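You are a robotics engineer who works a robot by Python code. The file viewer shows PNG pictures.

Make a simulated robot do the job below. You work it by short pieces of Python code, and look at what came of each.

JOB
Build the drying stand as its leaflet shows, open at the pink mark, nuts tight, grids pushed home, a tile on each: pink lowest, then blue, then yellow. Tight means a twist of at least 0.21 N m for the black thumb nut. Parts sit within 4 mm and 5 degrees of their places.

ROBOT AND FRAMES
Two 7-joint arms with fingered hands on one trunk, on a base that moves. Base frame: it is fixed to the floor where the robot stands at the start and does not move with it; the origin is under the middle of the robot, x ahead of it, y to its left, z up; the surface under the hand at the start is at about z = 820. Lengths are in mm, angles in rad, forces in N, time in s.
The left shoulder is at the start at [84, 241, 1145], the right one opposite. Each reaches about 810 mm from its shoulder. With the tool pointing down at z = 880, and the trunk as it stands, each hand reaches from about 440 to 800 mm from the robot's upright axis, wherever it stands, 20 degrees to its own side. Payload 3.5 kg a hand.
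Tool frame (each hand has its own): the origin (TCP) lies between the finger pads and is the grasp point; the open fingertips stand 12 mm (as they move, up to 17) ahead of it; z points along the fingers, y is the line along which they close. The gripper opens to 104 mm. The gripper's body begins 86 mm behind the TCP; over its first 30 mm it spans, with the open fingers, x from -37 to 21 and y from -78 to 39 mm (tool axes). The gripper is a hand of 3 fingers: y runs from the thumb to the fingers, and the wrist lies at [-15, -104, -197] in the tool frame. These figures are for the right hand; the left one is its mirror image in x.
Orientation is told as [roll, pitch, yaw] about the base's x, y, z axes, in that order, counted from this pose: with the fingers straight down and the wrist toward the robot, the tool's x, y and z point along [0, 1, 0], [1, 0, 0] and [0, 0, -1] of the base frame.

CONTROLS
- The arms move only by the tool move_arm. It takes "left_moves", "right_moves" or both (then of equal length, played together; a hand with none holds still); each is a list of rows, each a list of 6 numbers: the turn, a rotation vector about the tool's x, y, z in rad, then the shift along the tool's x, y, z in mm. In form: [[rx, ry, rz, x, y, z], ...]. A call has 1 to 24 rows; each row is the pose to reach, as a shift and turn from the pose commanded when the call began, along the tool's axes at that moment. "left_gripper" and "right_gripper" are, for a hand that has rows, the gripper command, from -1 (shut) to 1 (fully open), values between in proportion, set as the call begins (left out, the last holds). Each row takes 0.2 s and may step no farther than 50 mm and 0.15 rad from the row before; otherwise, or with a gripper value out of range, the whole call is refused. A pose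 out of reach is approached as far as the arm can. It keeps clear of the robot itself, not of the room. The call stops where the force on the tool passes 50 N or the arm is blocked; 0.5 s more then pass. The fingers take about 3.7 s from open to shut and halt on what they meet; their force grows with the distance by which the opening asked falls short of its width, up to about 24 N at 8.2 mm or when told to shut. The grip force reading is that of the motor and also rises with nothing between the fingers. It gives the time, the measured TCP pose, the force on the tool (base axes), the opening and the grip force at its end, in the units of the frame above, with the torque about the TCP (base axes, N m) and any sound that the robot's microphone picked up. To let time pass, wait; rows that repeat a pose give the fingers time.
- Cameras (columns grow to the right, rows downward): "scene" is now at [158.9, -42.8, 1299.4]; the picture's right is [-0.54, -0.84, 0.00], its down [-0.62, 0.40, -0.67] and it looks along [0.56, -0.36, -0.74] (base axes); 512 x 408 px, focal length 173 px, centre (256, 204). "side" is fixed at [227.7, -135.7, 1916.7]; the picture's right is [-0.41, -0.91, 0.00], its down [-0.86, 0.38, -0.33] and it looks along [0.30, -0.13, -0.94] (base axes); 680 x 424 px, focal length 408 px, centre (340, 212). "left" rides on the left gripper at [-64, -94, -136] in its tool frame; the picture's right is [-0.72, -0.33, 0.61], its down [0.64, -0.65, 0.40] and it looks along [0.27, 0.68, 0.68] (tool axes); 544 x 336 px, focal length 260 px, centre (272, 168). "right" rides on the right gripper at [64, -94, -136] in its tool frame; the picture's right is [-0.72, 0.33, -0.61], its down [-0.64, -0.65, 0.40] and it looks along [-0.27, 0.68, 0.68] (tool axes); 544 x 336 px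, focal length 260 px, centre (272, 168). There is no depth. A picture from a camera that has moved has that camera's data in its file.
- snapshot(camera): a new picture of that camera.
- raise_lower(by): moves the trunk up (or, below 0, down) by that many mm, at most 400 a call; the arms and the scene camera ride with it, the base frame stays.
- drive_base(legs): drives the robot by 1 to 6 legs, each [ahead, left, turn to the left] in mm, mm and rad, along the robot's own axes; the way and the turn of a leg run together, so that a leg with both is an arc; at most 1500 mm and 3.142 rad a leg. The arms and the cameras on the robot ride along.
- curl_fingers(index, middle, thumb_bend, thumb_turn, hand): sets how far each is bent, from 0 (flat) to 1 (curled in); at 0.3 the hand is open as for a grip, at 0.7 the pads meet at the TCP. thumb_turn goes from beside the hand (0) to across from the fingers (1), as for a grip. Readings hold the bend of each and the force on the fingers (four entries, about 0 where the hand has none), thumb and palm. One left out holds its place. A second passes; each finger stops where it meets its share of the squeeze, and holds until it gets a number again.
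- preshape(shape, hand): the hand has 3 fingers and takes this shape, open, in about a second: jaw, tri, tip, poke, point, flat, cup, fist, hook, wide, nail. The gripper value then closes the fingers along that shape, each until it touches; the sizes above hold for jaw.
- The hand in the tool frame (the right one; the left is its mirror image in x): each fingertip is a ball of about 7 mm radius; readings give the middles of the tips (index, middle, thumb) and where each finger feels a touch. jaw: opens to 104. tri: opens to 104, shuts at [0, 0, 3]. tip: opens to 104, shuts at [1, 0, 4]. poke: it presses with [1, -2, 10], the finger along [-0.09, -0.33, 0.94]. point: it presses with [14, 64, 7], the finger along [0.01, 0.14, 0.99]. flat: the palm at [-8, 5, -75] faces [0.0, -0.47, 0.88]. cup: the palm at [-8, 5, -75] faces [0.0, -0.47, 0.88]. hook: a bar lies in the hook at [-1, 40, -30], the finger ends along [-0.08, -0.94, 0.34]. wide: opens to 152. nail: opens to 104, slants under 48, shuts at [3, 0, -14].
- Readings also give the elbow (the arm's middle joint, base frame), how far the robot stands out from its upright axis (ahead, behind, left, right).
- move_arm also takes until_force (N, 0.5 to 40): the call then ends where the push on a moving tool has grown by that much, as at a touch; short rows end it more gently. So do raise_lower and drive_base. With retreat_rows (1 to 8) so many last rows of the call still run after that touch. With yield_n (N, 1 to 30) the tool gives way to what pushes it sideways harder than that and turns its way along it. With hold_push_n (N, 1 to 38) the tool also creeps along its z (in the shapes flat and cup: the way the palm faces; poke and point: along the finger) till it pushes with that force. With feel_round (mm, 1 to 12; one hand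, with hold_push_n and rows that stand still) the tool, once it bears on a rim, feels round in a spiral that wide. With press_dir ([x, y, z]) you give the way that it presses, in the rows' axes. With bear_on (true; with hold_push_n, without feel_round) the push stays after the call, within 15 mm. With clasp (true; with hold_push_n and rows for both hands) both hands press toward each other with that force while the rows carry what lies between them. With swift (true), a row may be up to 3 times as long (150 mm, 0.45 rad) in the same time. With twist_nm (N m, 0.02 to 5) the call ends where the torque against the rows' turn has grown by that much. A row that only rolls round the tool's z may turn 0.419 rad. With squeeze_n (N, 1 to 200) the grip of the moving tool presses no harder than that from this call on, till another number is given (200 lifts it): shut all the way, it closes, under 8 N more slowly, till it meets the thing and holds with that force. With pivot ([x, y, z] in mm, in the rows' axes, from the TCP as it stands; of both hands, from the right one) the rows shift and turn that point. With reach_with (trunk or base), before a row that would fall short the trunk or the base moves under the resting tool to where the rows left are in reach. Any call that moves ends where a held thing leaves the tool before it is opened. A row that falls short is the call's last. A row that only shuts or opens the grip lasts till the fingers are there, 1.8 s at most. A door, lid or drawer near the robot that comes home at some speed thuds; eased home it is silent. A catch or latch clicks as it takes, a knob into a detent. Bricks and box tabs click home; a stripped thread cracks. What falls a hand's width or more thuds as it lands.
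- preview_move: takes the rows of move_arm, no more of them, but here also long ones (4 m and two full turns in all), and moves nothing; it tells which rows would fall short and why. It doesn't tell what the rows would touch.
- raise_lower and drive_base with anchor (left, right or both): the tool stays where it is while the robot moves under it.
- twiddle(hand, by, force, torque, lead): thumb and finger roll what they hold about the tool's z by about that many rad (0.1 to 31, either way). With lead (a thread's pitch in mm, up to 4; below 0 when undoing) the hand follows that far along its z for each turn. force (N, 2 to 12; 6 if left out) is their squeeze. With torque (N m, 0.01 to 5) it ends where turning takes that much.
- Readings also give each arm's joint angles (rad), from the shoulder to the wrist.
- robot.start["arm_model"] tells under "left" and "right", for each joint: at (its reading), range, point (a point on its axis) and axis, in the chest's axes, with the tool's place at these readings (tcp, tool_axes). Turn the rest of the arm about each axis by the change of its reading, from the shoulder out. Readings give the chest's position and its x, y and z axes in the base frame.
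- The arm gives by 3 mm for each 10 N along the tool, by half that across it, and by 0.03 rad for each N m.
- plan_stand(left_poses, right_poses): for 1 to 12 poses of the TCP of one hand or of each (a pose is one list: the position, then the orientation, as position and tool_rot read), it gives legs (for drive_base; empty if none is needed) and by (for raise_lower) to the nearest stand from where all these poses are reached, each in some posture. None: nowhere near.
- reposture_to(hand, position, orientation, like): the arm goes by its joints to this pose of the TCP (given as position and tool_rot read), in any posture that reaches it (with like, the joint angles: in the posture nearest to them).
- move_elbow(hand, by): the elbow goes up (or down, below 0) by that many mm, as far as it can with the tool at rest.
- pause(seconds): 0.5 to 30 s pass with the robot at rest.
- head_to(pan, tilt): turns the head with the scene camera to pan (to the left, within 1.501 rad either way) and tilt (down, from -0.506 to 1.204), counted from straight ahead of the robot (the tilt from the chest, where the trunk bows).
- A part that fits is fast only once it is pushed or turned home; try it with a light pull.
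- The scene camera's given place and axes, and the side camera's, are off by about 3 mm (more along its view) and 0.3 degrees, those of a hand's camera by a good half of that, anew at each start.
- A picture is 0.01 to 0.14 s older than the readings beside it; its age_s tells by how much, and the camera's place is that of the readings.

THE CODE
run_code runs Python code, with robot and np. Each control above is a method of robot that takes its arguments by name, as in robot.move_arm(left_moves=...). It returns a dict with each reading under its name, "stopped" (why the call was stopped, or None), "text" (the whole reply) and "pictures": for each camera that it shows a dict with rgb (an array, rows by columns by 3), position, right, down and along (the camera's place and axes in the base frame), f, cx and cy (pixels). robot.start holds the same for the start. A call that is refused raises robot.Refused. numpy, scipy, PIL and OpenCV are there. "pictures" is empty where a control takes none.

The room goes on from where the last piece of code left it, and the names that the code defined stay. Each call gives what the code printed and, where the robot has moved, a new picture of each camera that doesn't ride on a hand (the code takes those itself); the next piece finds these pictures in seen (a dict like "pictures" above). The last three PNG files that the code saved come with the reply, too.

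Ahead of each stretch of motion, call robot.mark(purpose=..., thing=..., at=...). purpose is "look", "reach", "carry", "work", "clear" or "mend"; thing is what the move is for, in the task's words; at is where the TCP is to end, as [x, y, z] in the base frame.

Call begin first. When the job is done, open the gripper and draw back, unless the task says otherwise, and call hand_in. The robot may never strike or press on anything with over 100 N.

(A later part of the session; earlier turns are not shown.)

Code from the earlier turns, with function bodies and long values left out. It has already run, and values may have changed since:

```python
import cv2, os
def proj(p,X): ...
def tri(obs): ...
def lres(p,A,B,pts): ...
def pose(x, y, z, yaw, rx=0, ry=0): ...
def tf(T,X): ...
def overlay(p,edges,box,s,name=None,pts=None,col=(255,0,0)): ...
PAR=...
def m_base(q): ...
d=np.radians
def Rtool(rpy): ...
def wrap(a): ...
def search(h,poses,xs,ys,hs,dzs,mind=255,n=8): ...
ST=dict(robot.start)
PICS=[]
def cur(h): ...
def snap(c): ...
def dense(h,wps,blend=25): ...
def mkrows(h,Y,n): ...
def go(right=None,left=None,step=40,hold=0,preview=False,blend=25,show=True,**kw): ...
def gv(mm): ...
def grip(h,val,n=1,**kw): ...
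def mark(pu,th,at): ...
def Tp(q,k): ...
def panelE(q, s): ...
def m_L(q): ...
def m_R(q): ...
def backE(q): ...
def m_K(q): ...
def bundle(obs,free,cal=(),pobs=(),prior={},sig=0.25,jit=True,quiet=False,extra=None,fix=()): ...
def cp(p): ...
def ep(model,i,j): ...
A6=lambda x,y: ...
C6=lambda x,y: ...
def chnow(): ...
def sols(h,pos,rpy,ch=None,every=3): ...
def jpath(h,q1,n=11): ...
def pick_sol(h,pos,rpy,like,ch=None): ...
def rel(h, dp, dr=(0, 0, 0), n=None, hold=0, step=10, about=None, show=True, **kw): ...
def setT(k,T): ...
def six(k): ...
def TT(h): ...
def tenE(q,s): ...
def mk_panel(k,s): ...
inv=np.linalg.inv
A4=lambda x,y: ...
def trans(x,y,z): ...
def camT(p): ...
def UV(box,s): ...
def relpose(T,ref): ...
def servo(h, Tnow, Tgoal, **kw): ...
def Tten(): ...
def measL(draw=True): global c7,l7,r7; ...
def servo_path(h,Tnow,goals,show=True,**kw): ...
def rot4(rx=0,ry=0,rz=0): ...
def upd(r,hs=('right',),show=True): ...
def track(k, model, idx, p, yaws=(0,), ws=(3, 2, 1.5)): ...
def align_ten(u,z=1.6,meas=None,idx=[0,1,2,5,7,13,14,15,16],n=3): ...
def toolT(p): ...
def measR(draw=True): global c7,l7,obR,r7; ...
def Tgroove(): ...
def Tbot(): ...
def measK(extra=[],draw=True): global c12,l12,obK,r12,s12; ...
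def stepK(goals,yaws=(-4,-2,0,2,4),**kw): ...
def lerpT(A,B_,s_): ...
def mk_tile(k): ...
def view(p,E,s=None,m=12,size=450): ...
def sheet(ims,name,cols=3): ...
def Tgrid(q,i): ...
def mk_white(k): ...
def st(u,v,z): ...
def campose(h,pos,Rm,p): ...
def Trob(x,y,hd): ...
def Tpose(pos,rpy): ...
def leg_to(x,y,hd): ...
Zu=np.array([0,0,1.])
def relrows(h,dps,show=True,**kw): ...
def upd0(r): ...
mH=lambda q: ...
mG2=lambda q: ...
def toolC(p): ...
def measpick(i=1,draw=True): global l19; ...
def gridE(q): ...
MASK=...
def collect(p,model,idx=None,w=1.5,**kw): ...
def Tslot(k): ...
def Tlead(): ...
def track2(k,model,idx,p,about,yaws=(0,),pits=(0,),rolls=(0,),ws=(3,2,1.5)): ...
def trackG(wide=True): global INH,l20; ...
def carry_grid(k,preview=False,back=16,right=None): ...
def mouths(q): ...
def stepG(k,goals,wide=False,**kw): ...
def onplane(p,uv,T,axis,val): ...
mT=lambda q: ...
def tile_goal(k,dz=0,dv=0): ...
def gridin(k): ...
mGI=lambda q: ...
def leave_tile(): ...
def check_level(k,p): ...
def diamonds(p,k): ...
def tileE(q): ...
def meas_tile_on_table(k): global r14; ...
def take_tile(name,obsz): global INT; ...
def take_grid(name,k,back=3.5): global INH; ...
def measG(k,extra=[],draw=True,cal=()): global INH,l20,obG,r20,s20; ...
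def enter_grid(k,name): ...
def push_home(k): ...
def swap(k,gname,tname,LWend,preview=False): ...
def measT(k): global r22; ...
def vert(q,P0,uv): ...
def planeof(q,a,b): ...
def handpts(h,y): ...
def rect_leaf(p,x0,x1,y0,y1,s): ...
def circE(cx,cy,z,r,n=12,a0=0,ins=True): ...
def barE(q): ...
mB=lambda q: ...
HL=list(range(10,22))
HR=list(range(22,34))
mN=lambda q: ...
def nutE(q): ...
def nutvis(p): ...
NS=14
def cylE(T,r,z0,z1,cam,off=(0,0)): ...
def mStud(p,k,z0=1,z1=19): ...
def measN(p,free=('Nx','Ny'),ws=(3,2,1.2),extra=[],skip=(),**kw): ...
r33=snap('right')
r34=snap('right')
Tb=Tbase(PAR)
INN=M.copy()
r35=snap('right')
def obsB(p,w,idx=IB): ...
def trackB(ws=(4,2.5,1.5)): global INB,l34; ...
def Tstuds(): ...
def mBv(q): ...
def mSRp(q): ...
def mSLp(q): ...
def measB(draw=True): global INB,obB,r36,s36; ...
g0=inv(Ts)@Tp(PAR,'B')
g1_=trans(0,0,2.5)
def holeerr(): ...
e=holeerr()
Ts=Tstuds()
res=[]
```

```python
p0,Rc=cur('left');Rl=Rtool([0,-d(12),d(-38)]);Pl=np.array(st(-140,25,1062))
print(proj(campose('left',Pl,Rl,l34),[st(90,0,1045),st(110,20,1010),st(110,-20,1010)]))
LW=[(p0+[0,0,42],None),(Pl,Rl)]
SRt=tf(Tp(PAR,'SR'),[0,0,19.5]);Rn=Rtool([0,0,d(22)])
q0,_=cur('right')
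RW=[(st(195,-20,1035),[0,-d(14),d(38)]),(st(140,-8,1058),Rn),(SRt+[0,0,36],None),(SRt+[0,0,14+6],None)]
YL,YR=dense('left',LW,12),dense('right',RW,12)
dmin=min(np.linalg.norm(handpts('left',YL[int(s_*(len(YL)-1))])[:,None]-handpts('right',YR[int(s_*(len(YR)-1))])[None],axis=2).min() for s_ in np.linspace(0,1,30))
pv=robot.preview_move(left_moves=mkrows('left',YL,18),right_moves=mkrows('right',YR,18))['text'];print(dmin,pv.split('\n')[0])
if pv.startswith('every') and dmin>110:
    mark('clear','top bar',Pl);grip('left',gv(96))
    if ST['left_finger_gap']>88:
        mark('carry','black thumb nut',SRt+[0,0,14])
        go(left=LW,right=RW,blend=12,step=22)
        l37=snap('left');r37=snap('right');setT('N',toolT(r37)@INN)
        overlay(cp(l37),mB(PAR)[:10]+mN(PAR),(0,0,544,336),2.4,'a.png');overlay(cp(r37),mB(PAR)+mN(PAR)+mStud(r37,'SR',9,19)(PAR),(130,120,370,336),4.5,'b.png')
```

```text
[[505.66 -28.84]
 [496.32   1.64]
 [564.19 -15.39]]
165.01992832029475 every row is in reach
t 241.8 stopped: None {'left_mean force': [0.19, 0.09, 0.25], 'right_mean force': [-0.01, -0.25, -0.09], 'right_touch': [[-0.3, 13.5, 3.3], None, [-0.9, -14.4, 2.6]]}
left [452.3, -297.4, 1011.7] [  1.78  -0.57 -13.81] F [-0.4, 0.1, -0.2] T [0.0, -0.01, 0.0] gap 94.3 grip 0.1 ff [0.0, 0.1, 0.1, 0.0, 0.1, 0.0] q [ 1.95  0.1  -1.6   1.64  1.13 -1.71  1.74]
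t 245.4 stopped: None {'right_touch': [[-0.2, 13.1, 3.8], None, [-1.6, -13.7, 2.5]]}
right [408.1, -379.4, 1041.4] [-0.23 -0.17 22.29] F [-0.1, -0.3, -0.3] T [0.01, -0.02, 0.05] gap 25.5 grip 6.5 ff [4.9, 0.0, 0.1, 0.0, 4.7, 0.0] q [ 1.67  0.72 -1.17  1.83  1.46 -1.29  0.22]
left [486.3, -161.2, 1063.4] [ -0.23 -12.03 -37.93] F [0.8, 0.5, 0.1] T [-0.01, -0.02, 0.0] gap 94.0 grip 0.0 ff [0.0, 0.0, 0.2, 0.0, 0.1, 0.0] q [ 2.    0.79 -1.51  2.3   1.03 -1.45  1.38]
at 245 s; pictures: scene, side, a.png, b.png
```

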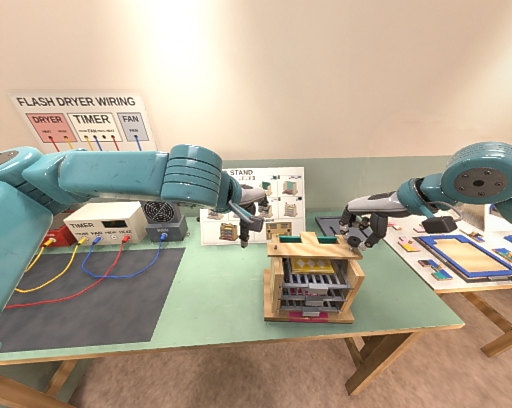

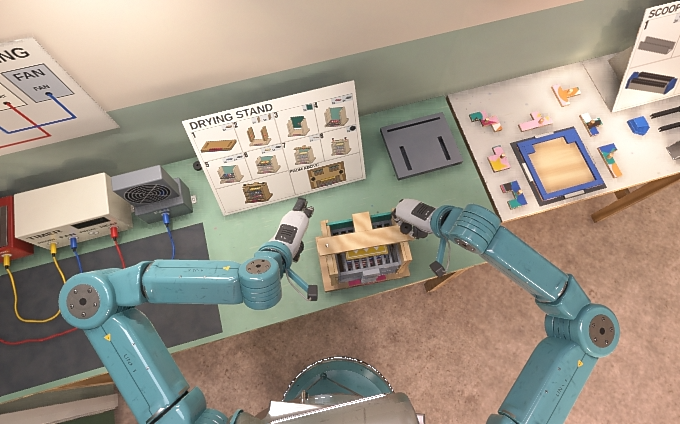

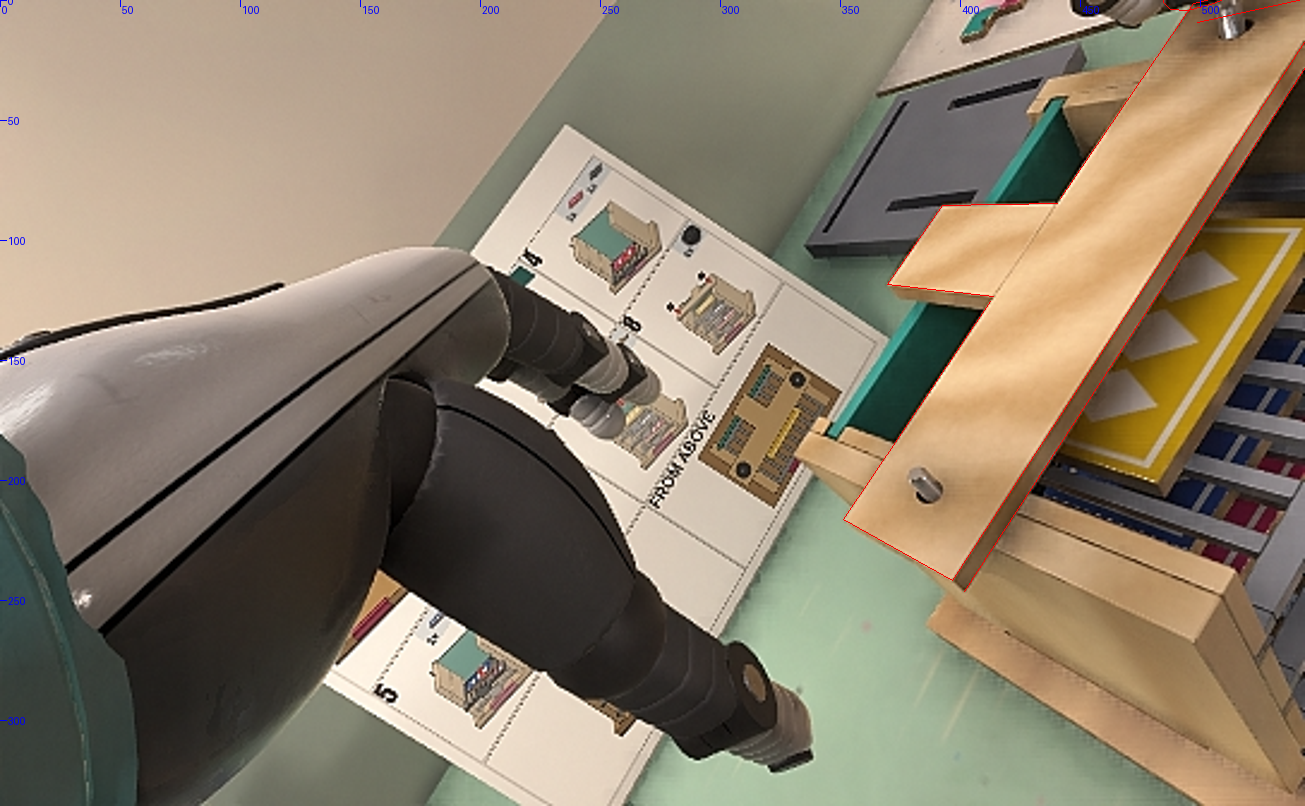

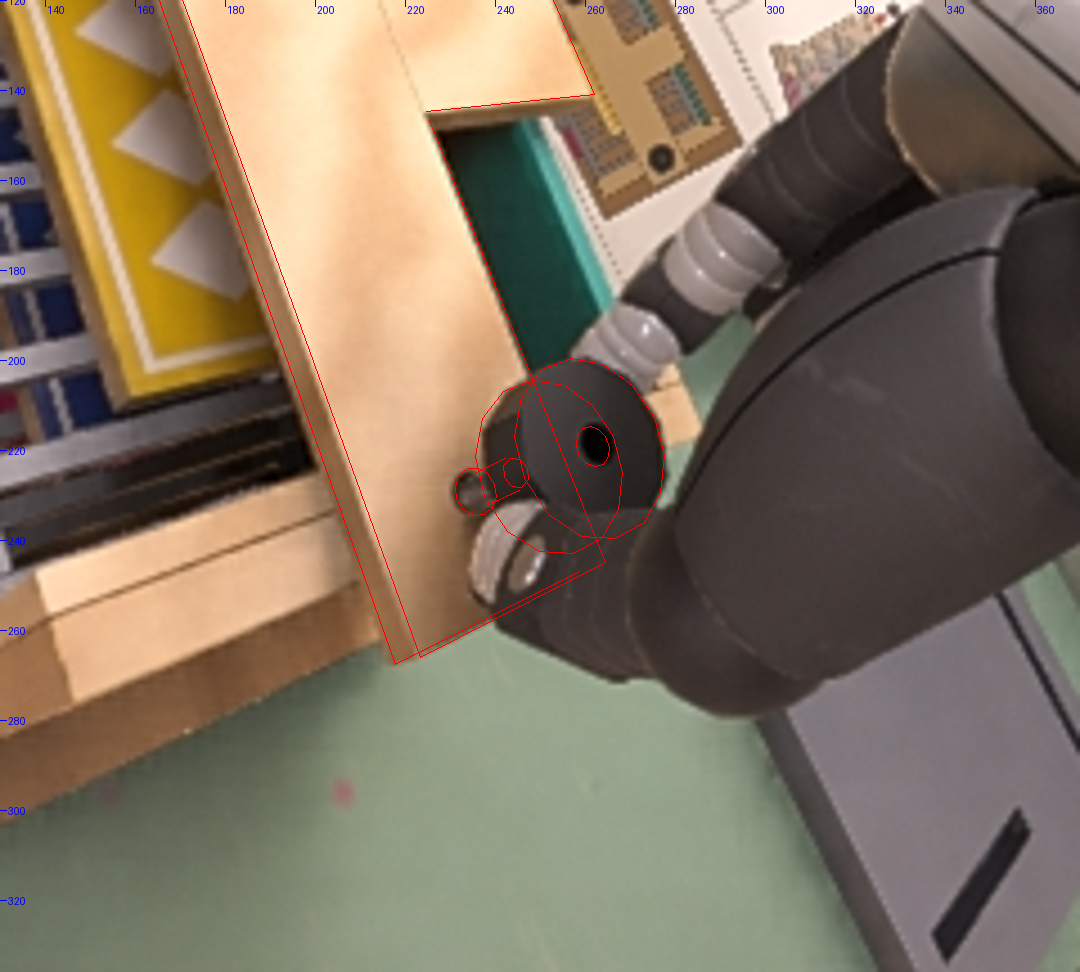

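```python
THUMB={'right':np.float32([[231,243],[238,232],[249,228],[256,231],[280,230],[280,280],[231,280]])}
THUMB['left']=THUMB['right']*[-1,1]+[544,0];THUMB['left']=THUMB['left'].astype(np.float32)
def filt(o,poly):
    out=[]
    for i,e in o[2]:
        e=e[[cv2.pointPolygonTest(poly,(float(x),float(y)),False)<0 for x,y in e]]
        if len(e): out.append((i,e))
    return (o[0],o[1],out)
def obsN(p,w,th=True):
    o=[collect(p,mN,list(range(NS))+nutvis(p),w=w,trim=.5,chunk=4),collect(p,mN,range(2*NS,2*NS+12),w=min(w,2),trim=0)]
    return [filt(x,THUMB[p['cam']]) for x in o] if th and p['cam'] in THUMB else o
def nut_in_hand(p,M0):
    setT('N',toolT(p)@M0);z0=PAR['Nz']
    for w in(3,2,1.2): bundle(obsN(p,w),['Nx','Ny','Nz','Nrx','Nry'],jit=False,quiet=True,prior={'Nz':(z0,.3)})
    M=inv(toolT(p))@Tp(PAR,'N');print('nut in hand',M[:3,3],'axis',np.degrees(M[:2,2]));return M
for p in(r33,r34,r35,r37): Mx=nut_in_hand(p,INN)
sheet([np.array(overlay(cp(p),e_,(225,190,290,255),9)) for p,e_ in((r34,[]),(r35,[]),(r37,[]),(r37,mN(PAR)))],'a.png',cols=2)
c37=snap('scene');s37=snap('side')
sheet([np.array(overlay(cp(c37),e_,(335,222,375,262),14)) for e_ in([],mN(PAR))]+[np.array(overlay(cp(s37),e_,(385,212,425,252),14)) for e_ in([],mN(PAR))],'b.png',cols=2)
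```

```text
nut in hand [-0.79 -1.2  -1.  ] axis [3.   7.65]
nut in hand [-0.24 -0.1  -1.  ] axis [3.77 9.5 ]
nut in hand [ 0.05  0.76 -0.49] axis [2.75 6.27]
nut in hand [ 0.25  1.7  -1.03] axis [11.05 21.39]
at 245 s; pictures: a.png, b.png
```

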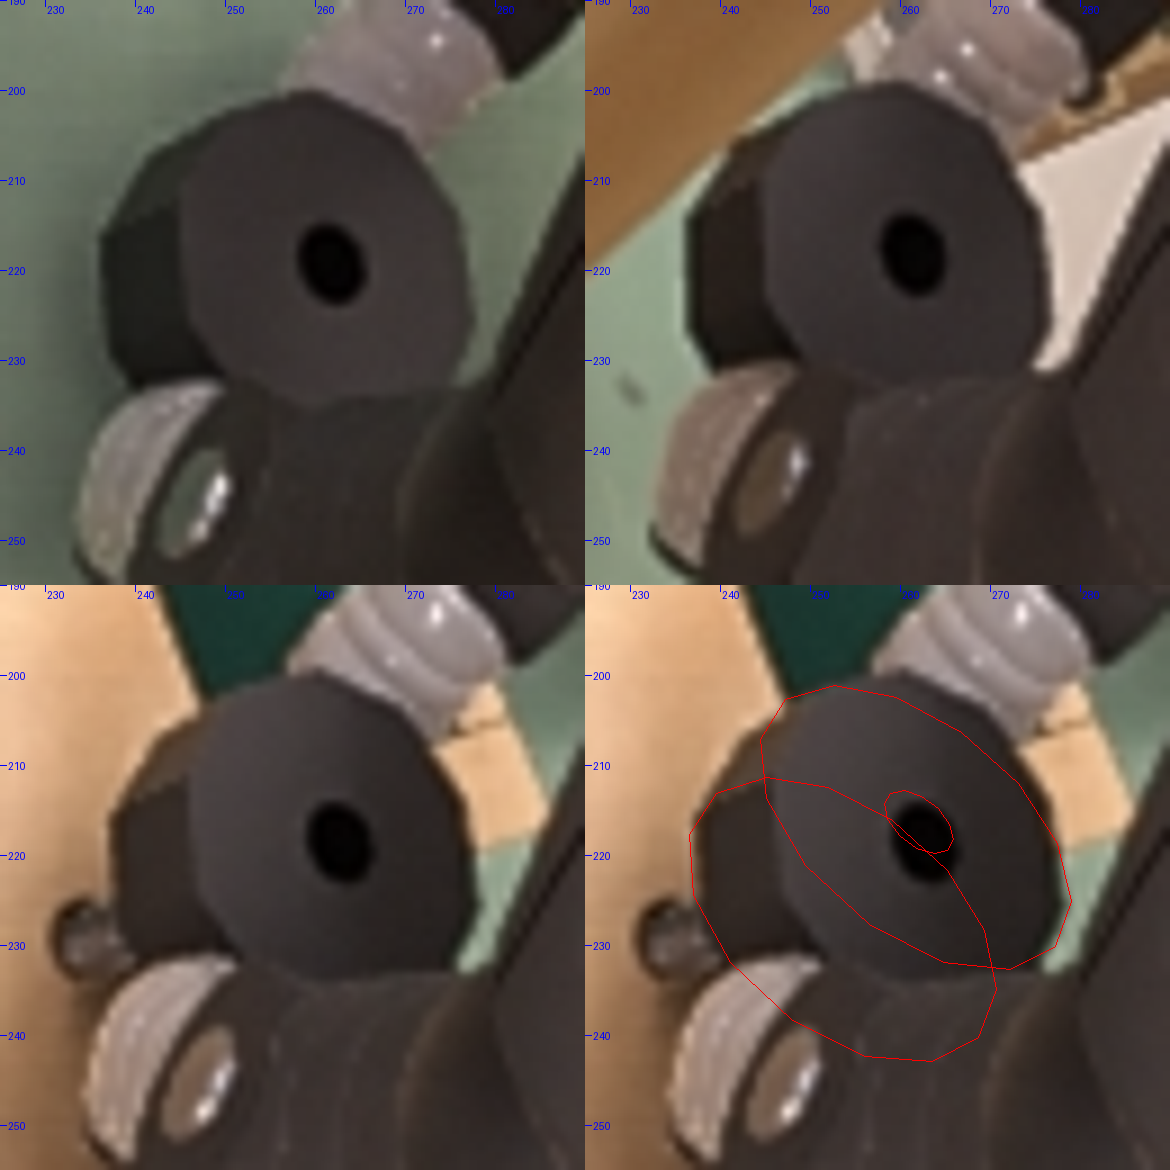

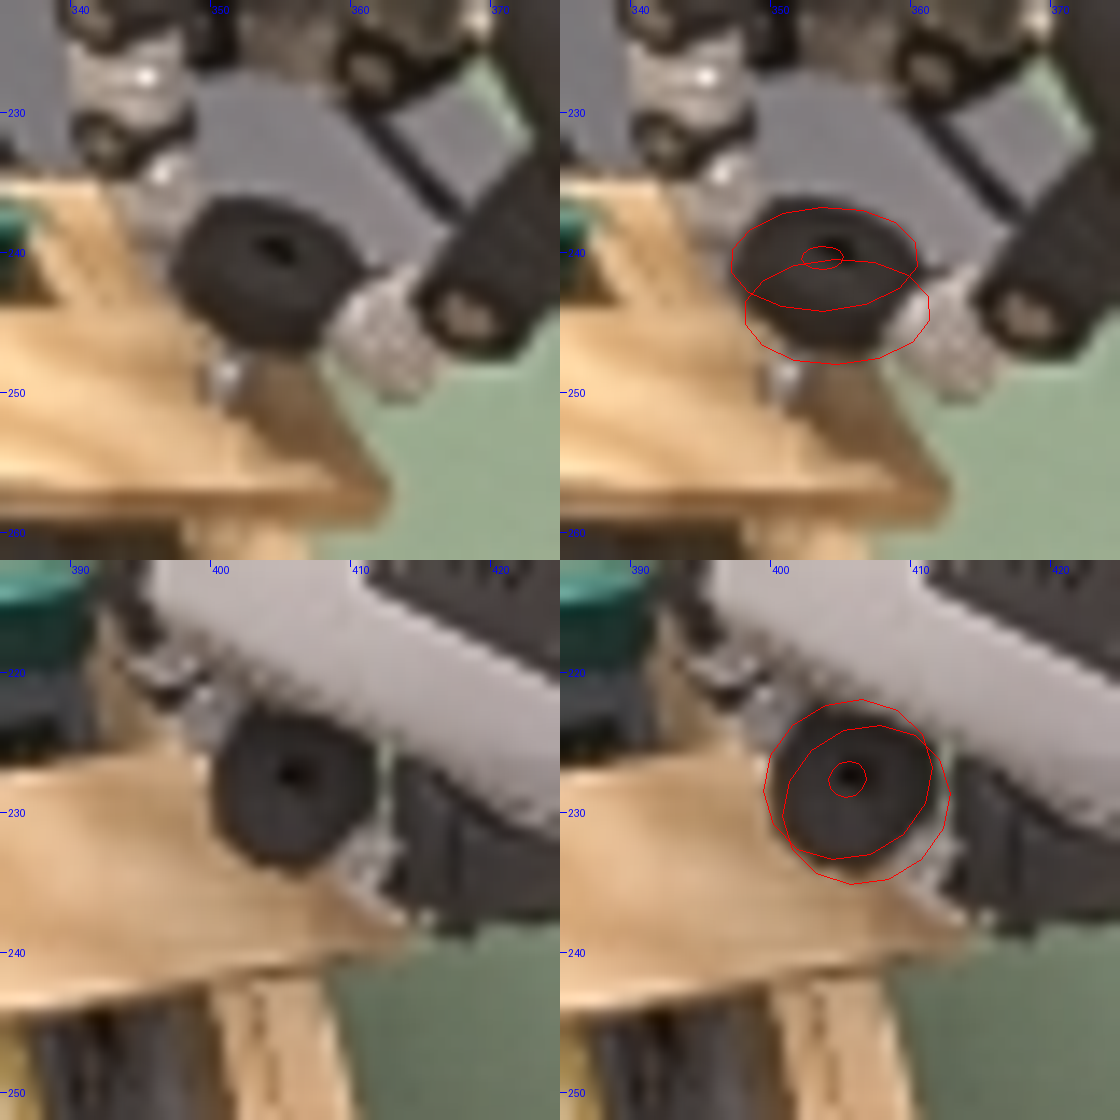

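```python
def nut_vs_stud(h,k,INN_,others=()):
    global pn
    pn=snap(h);s_=snap('side');setT('N',toolT(pn)@INN_)
    for w in(2.5,1.5,1.2): bundle(obsN(pn,w)[1:],['Nx','Ny'],jit=False,quiet=True)
    M=inv(toolT(pn))@Tp(PAR,'N');P1={kk:PAR[kk] for kk in six('B')}
    for w in(2.5,1.5,1.1):
        ob=[collect(pn,mB,[0,2,3,5,7,8] if h=='right' else [0,2,3,6,7,8],w=w),collect(pn,mB,[1] if h=='right' else [4],w=w),collect(pn,mB,HR if h=='right' else HL,w=min(w,1.3),trim=0),collect(pn,mSRp if h=='right' else mSLp,[0,4],w=w),collect(s_,mB,[0,2,3,4,5,6,7],w=1.3)]
        ob=[filt(o,THUMB[h]) if o[0] is pn else o for o in ob]
        for p in others: ob+=[collect(p,mB,[0,2,3,4 if p['cam']=='left' else 1,5,6,7,8],w=w),collect(p,mStud(p,'SR',9.5,17),[0,1],w=min(w,1.5),chunk=4,trim=.5),collect(p,mStud(p,'SL',9.5,18),[0,1],w=min(w,1.5),chunk=4,trim=.5),collect(p,mSLp if p['cam']=='left' else mSRp,[0,2,3,4],w=w)]
        ex=['SLx','SLy','SRx','SRy']
        bundle(ob,['Bx','By','Bz','Byaw']+ex,prior={**{kk:(PS1[kk],.3) for kk in ex},'Bz':(1009.9,.3)},quiet=True)
    TNt=toolC(pn)@M;setT('N',TNt);tip=tf(Tp(PAR,k),[0,0,20]);tip[2]=PAR['Bz']+11.2
    e=tf(TNt,[0,0,-15])-tip
    print('nut in hand',M[:3,3],'collar - stud tip',e,'stud in bar',tf(inv(Tp(PAR,'B')),tip),'J',pn['J'],'Bz',PAR['Bz'])
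    return e,M
PS1={k:PAR[k] for k in six('SL')+six('SR')};PAR.update(Brx=0,Bry=0)
e,M=nut_vs_stud('right','SR',INN,[l37])
sheet([np.array(overlay(cp(pn),mN(PAR)+mB(PAR)+mStud(pn,'SR',8,19)(PAR),(215,190,285,260),9)),np.array(overlay(cp(l37),mB(PAR)+mStud(l37,'SR',8,19)(PAR),(484,-10,544,50),10.5))],'a.png',cols=2)
```

```text
Traceback (most recent call last):
  File "code142", line 17, in <module>
    e,M=nut_vs_stud('right','SR',INN,[l37])
        ~~~~~~~~~~~^^^^^^^^^^^^^^^^^^^^^^^^
  File "code142", line 4, in nut_vs_stud
    for w in(2.5,1.5,1.2): bundle(obsN(pn,w)[1:],['Nx','Ny'],jit=False,quiet=True)
                           ~~~~~~^^^^^^^^^^^^^^^^^^^^^^^^^^^^^^^^^^^^^^^^^^^^^^^^^
  File "code18", line 26, in bundle
    s=least_squares(f,x0,x_scale='jac',max_nfev=15,ftol=1e-4)
  File "code18", line 23, in f
    return np.concatenate(r+rr)
           ~~~~~~~~~~~~~~^^^^^^
ValueError: need at least one array to concatenate
at 245 s; pictures: none, as the robot has not moved
```

```python
def collect0(p,model,idx=None,**kw):
    m=MASK.pop(p['cam'],None)
    try: return collect(p,model,idx,**kw)
    finally:
        if m is not None: MASK[p['cam']]=m
def obsN(p,w,th=True):
    o=[collect0(p,mN,list(range(NS))+nutvis(p),w=w,trim=.5,chunk=4),collect0(p,mN,range(2*NS,2*NS+12),w=min(w,2),trim=0)]
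    return [filt(x,THUMB[p['cam']]) for x in o] if th and p['cam'] in THUMB else o
for p in(r33,r34,r35,r37): Mx=nut_in_hand(p,INN)
e,M=nut_vs_stud('right','SR',INN,[l37])
sheet([np.array(overlay(cp(pn),mN(PAR)+mB(PAR)+mStud(pn,'SR',8,19)(PAR),(215,190,285,260),9)),np.array(overlay(cp(l37),mB(PAR)+mStud(l37,'SR',8,19)(PAR),(484,-10,544,50),10.5))],'a.png',cols=2)
for w in(2,1.3): bundle([collect(c37,mB,[0,2,3,4,7,8],w=w),collect(c37,m_base,[0,1,3],w=w)],[],quiet=True)
print(c37['J'],proj(cp(c37),Tp(PAR,'N')[:3,3]),proj(cp(s37),Tp(PAR,'N')[:3,3]))
def dark_centre(p,uv,r=2.2):
    g=np.array(p['rgb'],float).mean(2);c=np.array(uv,float)
    for it in range(5):
        Y,X=np.mgrid[int(c[1])-8:int(c[1])+9,int(c[0])-8:int(c[0])+9];dd=np.hypot(X+.5-c[0],Y+.5-c[1]);v=g[Y,X]
        bg=np.median(v[(dd>r)&(dd<r+1.2)]);w_=np.clip(bg-v-2,0,None)*(dd<=r+.3);c=np.array([(w_*(X+.5)).sum(),(w_*(Y+.5)).sum()])/w_.sum()
    return c
a,b=dark_centre(c37,(354.8,239.8)),dark_centre(s37,(405.8,227.3));print(a,b)
print(tri([(cp(c37),*a),(cp(s37),*b),(cp(pn),*proj(cp(pn),Tp(PAR,'N')[:3,3]))]),Tp(PAR,'N')[:3,3])
```

```text
nut in hand [-0.95 -1.34 -0.93] axis [0.32 0.01]
nut in hand [-0.49 -0.5  -1.16] axis [ 0.13 -0.52]
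nut in hand [-0.14  0.46 -0.56] axis [-0.37 -0.5 ]
nut in hand [-0.81  0.51 -1.09] axis [0.53 1.5 ]
nut in hand [-0.92  0.55 -1.01] collar - stud tip [ 2.02 -1.62  4.84] stud in bar [89.86  0.79 11.2 ] J [ 0.38 -0.22  0.7  -0.   -0.01 -0.04] Bz 1010.2096827753062
[-0.05  0.38  0.44 -0.01 -0.06  0.04] [354.65 240.1 ] [406.1  227.35]
[354.81 239.33] [406.33 227.16]
(array([ 410.19, -380.63, 1041.94]), [0.67, 0.29, 0.22]) [ 410.58 -380.67 1041.25]
at 245 s; pictures: a.png
```

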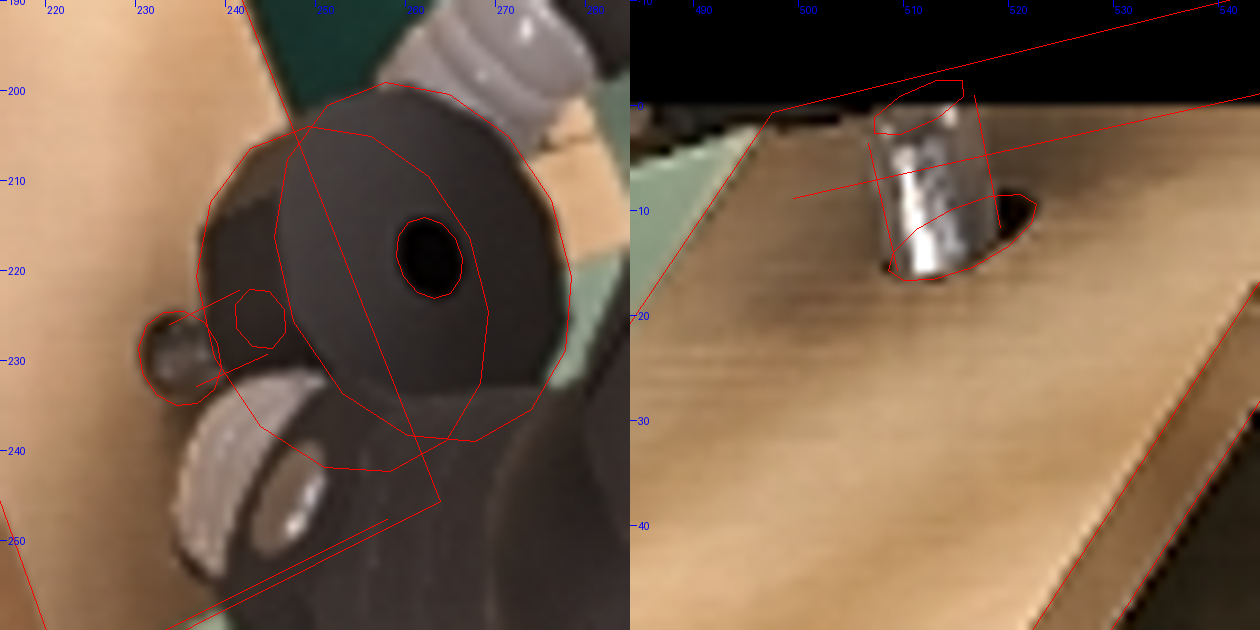

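```python
INN=M.copy();INN[:3,3]+=(INN[:3,3]-[64,-94,-136])*(-.3/135)
e,M=nut_vs_stud('right','SR',INN,[l37])
dp=-e+[0,0,2];relrows('right',[dp*[.7,.7,.4],dp])
e,M=nut_vs_stud('right','SR',INN,[l37])
if np.linalg.norm(e[:2])<1.2:
    lat=np.r_[-e[:2]*.7,0]
    r=relrows('right',[lat-Zu*(e[2]+z) for z in(-1,0,1,2,3,4,5)],until_force=1.5)
    e,M=nut_vs_stud('right','SR',INN,[l37]);nut_in_hand(pn,INN)
l38=snap('left')
sheet([np.array(overlay(cp(pn),mB(PAR),(215,190,285,260),9)),np.array(overlay(cp(l38),[],(484,-10,544,50),10.5))],'a.png',cols=2)
```

```text
nut in hand [-0.77  0.34 -1.31] collar - stud tip [ 1.76 -1.56  5.14] stud in bar [89.86  0.79 11.2 ] J [ 0.37 -0.22  0.69 -0.   -0.   -0.05] Bz 1010.2089877641981
t 246.2 stopped: None {'right_touch': [[-0.9, 13.3, 3.5], None, [-1.4, -14.3, 2.2]]}
right [407.6, -379.0, 1037.3] [-0.23 -0.17 22.29] F [-0.4, -0.7, -0.3] T [0.02, 0.01, 0.02] gap 25.5 grip 6.6 ff [4.8, 0.0, 0.0, 0.0, 4.7, 0.0] q [ 1.67  0.72 -1.19  1.84  1.46 -1.27  0.22]
nut in hand [-0.78  0.36 -1.31] collar - stud tip [-0.01  0.54  2.52] stud in bar [90.02  0.83 11.2 ] J [ 0.13  0.31  0.01 -0.02  0.01 -0.  ] Bz 1010.2090573499441
t 248.0 stopped: None {'right_touch': [[0.4, 13.1, 3.9], None, [-1.1, -14.7, 1.9]]}
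right [407.9, -378.2, 1029.5] [-0.23 -0.17 22.29] F [0.2, 0.6, -0.2] T [0.02, -0.03, 0.01] gap 25.6 grip 5.4 ff [4.9, 0.0, 0.0, 0.0, 4.6, 0.1] q [ 1.66  0.73 -1.19  1.85  1.45 -1.26  0.22]
nut in hand [-0.8   0.4  -1.31] collar - stud tip [ 0.36 -0.08 -4.79] stud in bar [90.01  0.77 11.2 ] J [ 0.79 -0.5   0.9   0.02  0.03 -0.01] Bz 1010.250392120882
nut in hand [-1.33  1.74 -1.36] axis [0.91 1.17]
at 248 s; pictures: scene, side, a.png
```

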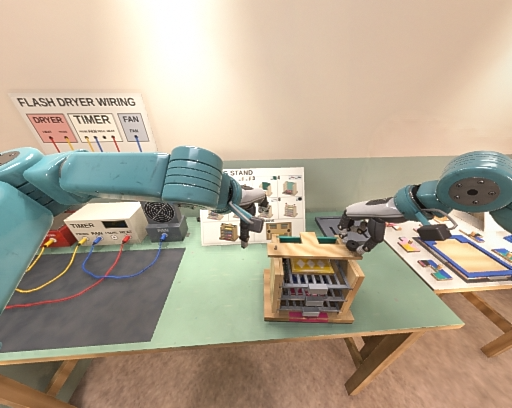

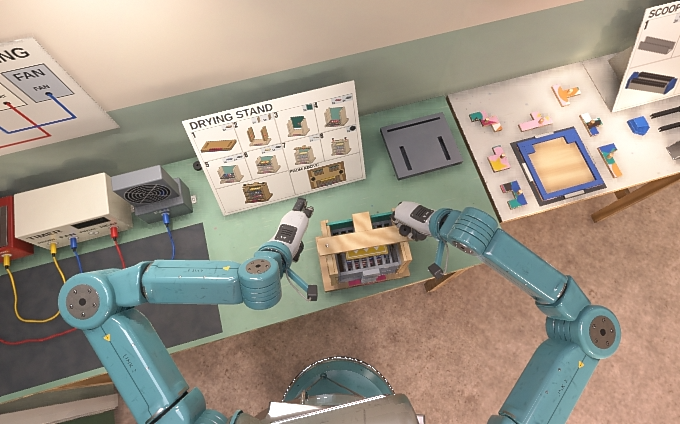

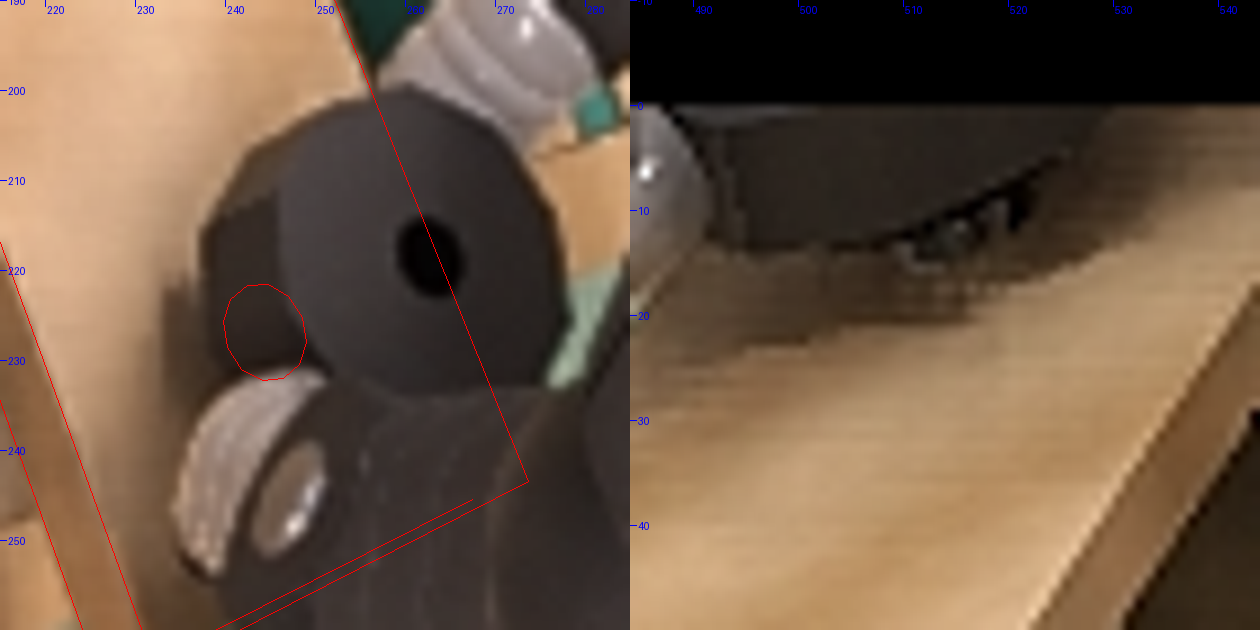

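```python
r=relrows('right',[[-.15,0,-z] for z in(1,2,3,4,5,6,7)],until_force=1.5)
e,M=nut_vs_stud('right','SR',INN,[l37]);nut_in_hand(pn,INN)
l38=snap('left')
sheet([np.array(overlay(cp(pn),mB(PAR),(215,190,285,260),9)),np.array(overlay(cp(l38),mN(PAR),(484,-10,544,50),10.5))],'a.png',cols=2)
```

```text
t 249.1 stopped: stopped in row 3 (right hand): the force on the tool changed by as much as was asked; the commanded pose now lies on the row's line, as far along as the tool got {'right_touch': [[0.2, 13.0, 4.6], None, [-1.0, -14.4, 2.4]]}
right [407.8, -378.6, 1027.5] [-0.23 -0.17 22.29] F [0.8, 0.0, 0.0] T [0.01, -0.02, 0.03] gap 25.6 grip 6.4 ff [4.8, 0.0, 0.0, 0.0, 4.6, 0.0] q [ 1.66  0.73 -1.2   1.85  1.45 -1.26  0.22]
nut in hand [-0.94  0.38 -1.31] collar - stud tip [ 0.75 -0.41 -6.7 ] stud in bar [89.96  0.8  11.2 ] J [ 0.01  0.17  0.53 -0.   -0.02 -0.06] Bz 1010.2598243393898
nut in hand [-0.89  0.23 -1.35] axis [0.42 1.33]
at 249 s; pictures: scene, side, a.png
```

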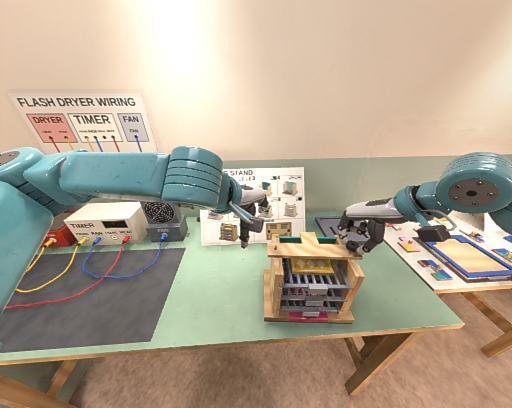

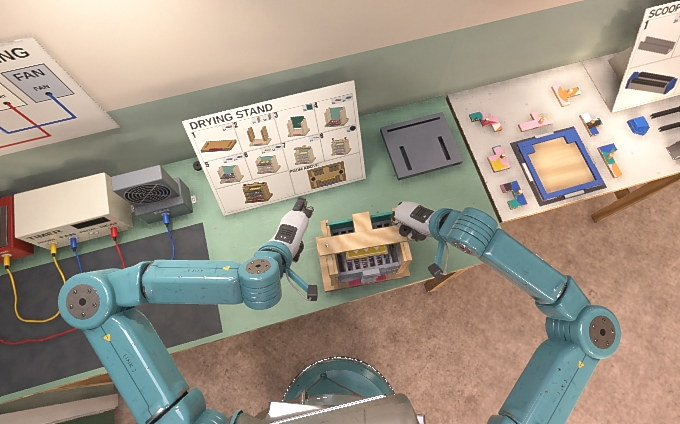

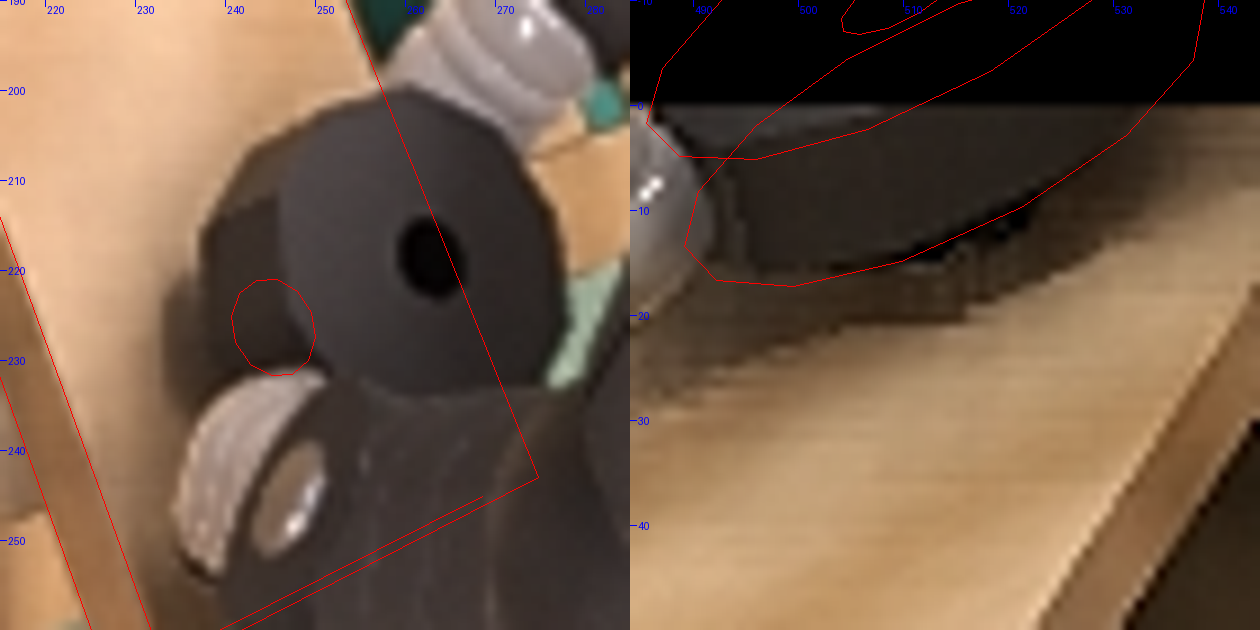

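```python
mark('work','black thumb nut',np.array(ST['right_position'])-[0,0,4.5])
r=upd(robot.twiddle(hand='right',by=12.5,force=6,torque=0.08,lead=1.0));print(r['text'][-700:]);print(ST['right_fingertips'])
pn=snap('right');l39=snap('left')
def nut_height(p,k,th=True):
    h=p['cam']
    for w in(2.5,1.3): bundle([collect(p,mB,[0,2,3,5,7,8] if h=='right' else [0,2,3,6,7,8],w=w),collect(p,mSRp if h=='right' else mSLp,[0,4],w=w)],[],quiet=True)
    tip=tf(Tp(PAR,k),[0,0,24]);best=None
    for z in np.arange(13,23,1.5):
        setT('N',pose(tip[0],tip[1],PAR['Bz']+z,0))
        try:
            for w in(2,1.2): s_=bundle(obsN(p,w,th),['Nx','Ny','Nz'],jit=False,quiet=True,prior={'Nx':(tip[0],.1),'Ny':(tip[1],.1)})
        except Exception: continue
        E=mN(PAR);sc_=sum((np.abs(lres(cp(p),*E[i],e))<0.5).sum() for o in obsN(p,1.2,th) for i,e in o[2])
        if best is None or sc_>best[0]: best=(sc_,Tp(PAR,'N'))
    setT('N',best[1]);print('score',best[0],'nut top over bar',round(PAR['Nz']-PAR['Bz'],2),'off',Tp(PAR,'N')[:2,3]-tip[:2],'in tool',tf(inv(toolC(p)),Tp(PAR,'N')[:3,3]))
nut_height(PICS[l38['id']-2],'SR');nut_height(pn,'SR')
sheet([np.array(overlay(cp(pn),mN(PAR),(215,190,285,260),9)),np.array(overlay(cp(l39),mN(PAR),(484,-10,544,50),10.5))],'a.png',cols=2)
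```

```text
t 289.0 stopped: None {'fingers rolled': 12.514, 'strokes': 20}
right [407.5, -378.0, 1026.4] [-0.23 -0.17 22.29] F [-0.5, -0.2, 0.4] T [0.0, 0.03, 0.01] gap 31.8 grip 0.1 ff [0.0, 0.0, 0.0, 0.0, 0.0, 0.1] q [ 1.65  0.73 -1.2   1.85  1.44 -1.26  0.22]
2, 0.4]
right_torque: [0.0, 0.03, 0.01]
right_finger_gap: 31.8
right_grasp_force: 0.1
right_shape: tip
right_bend: [0.59, 0.96, 0.59, 1.0]
right_finger forces: [0.0, 0.0, 0.0, 0.0, 0.0, 0.1]
right_fingertips: [[7.2, 21.0, 3.5], [-8.6, -2.8, -51.2], [-7.4, -22.7, 1.4]]
right_joint angles: [1.651, 0.728, -1.196, 1.85, 1.443, -1.258, 0.223]
right_elbow: [82.5, -561.5, 1135.4]
trunk travel left (down, up): [-246.0, 508.0]
robot x, y, heading: [-0.5, -32.2, -0.498]
stands out: [566.0, 240.0, 498.0, 493.0]
chest position: [53.8, -64.0, 1152.0]
chest axes: [[0.8648, -0.4708, -0.1745], [0.4781, 0.8783, 0.0], [0.1533, -0.0834, 0.9847]]
head pan, tilt: [0.298, 0.552]
fingers rolled: 12.514
strokes: 20
[[7.2, 21.0, 3.5], [-8.6, -2.8, -51.2], [-7.4, -22.7, 1.4]]
score 32 nut top over bar 20.17 off [-0.   -0.23] in tool [-0.52 -0.15 -1.98]
score 33 nut top over bar 17.22 off [-0.01 -0.21] in tool [-0.33 -0.32 -0.84]
at 289 s; pictures: scene, side, a.png
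```

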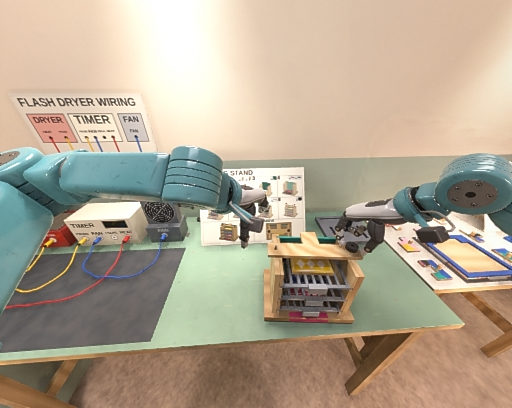

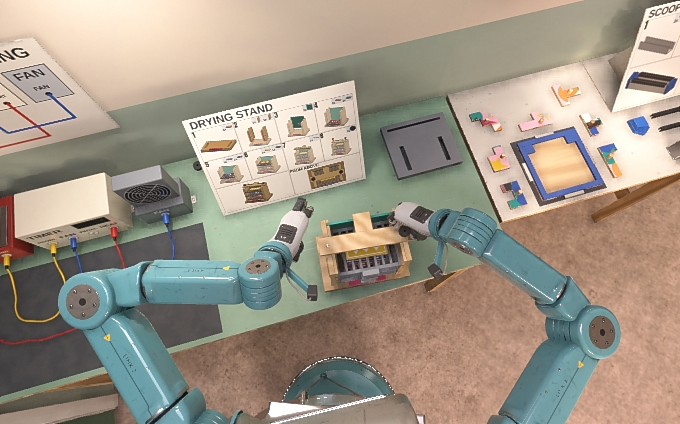

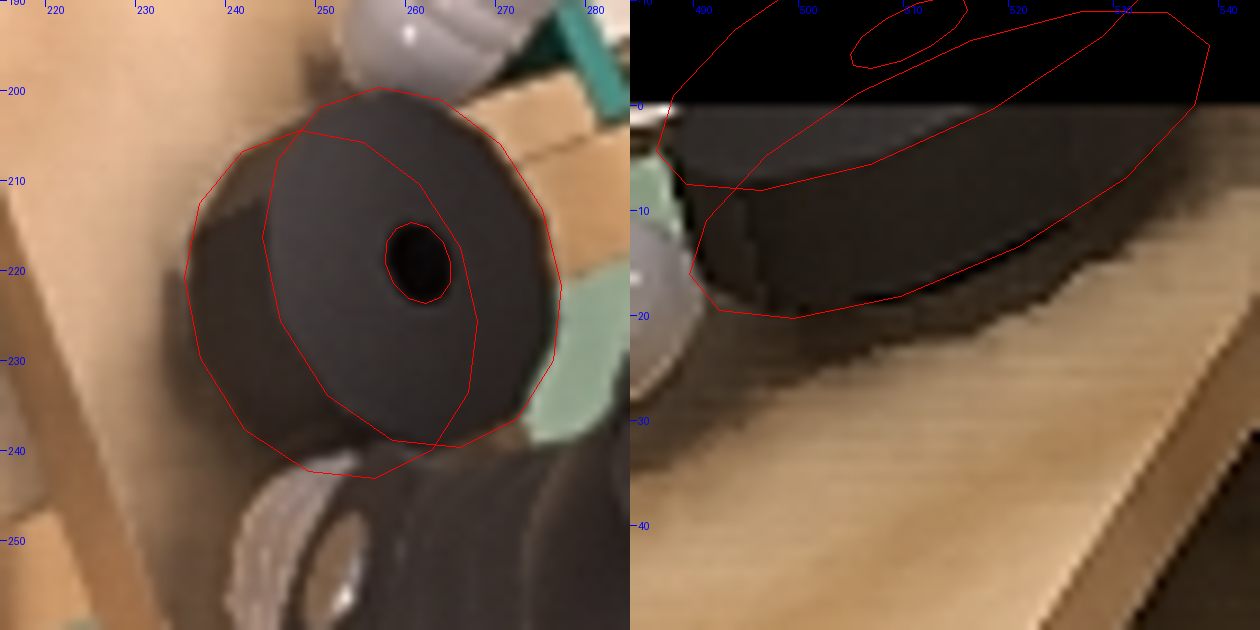

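```python
r=upd(robot.twiddle(hand='right',by=20,force=6,torque=0.3,lead=1.0));print(r['text'][-330:]);print(ST['right_fingertips'])
pn=snap('right');l40=snap('left');nut_height(pn,'SR')
sheet([np.array(overlay(cp(pn),mN(PAR),(215,190,285,260),9)),np.array(overlay(cp(l40),mN(PAR),(484,-10,544,50),10.5))],'a.png',cols=2)
```

```text
t 341.2 stopped: it turns too hard, or the strokes slip, at about 0.26 N m {'left_mean force': [-0.04, -0.06, 0.17], 'right_mean force': [0.58, -0.05, 0.59], 'fingers rolled': 9.564, 'strokes': 13}
right [417.8, -392.9, 1022.3] [   1.03    0.23 -141.46] F [-0.3, -0.7, 0.1] T [0.01, 0.0, -0.03] gap 35.7 grip 0.1 ff [0.0, 0.1, 0.1, 0.0, 0.0, 0.0] q [ 2.16 -0.03 -2.1   1.01  2.   -1.99  2.81]
ading: [-0.5, -32.2, -0.498]
stands out: [659.0, 240.0, 498.0, 302.0]
chest position: [55.3, -64.7, 1150.1]
chest axes: [[0.8646, -0.4706, -0.1762], [0.4781, 0.8783, 0.0], [0.1548, -0.0842, 0.9844]]
head pan, tilt: [0.298, 0.552]
fingers rolled: 9.564
strokes: 13
stopped: it turns too hard, or the strokes slip, at about 0.26 N m
[[-0.1, 25.7, 4.2], [-7.9, -2.9, -47.5], [0.5, -26.5, 2.6]]
score 9 nut top over bar 16.86 off [ 0.02 -0.1 ] in tool [-17.09  -0.82  -5.01]
at 341 s; pictures: scene, side, a.png
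```

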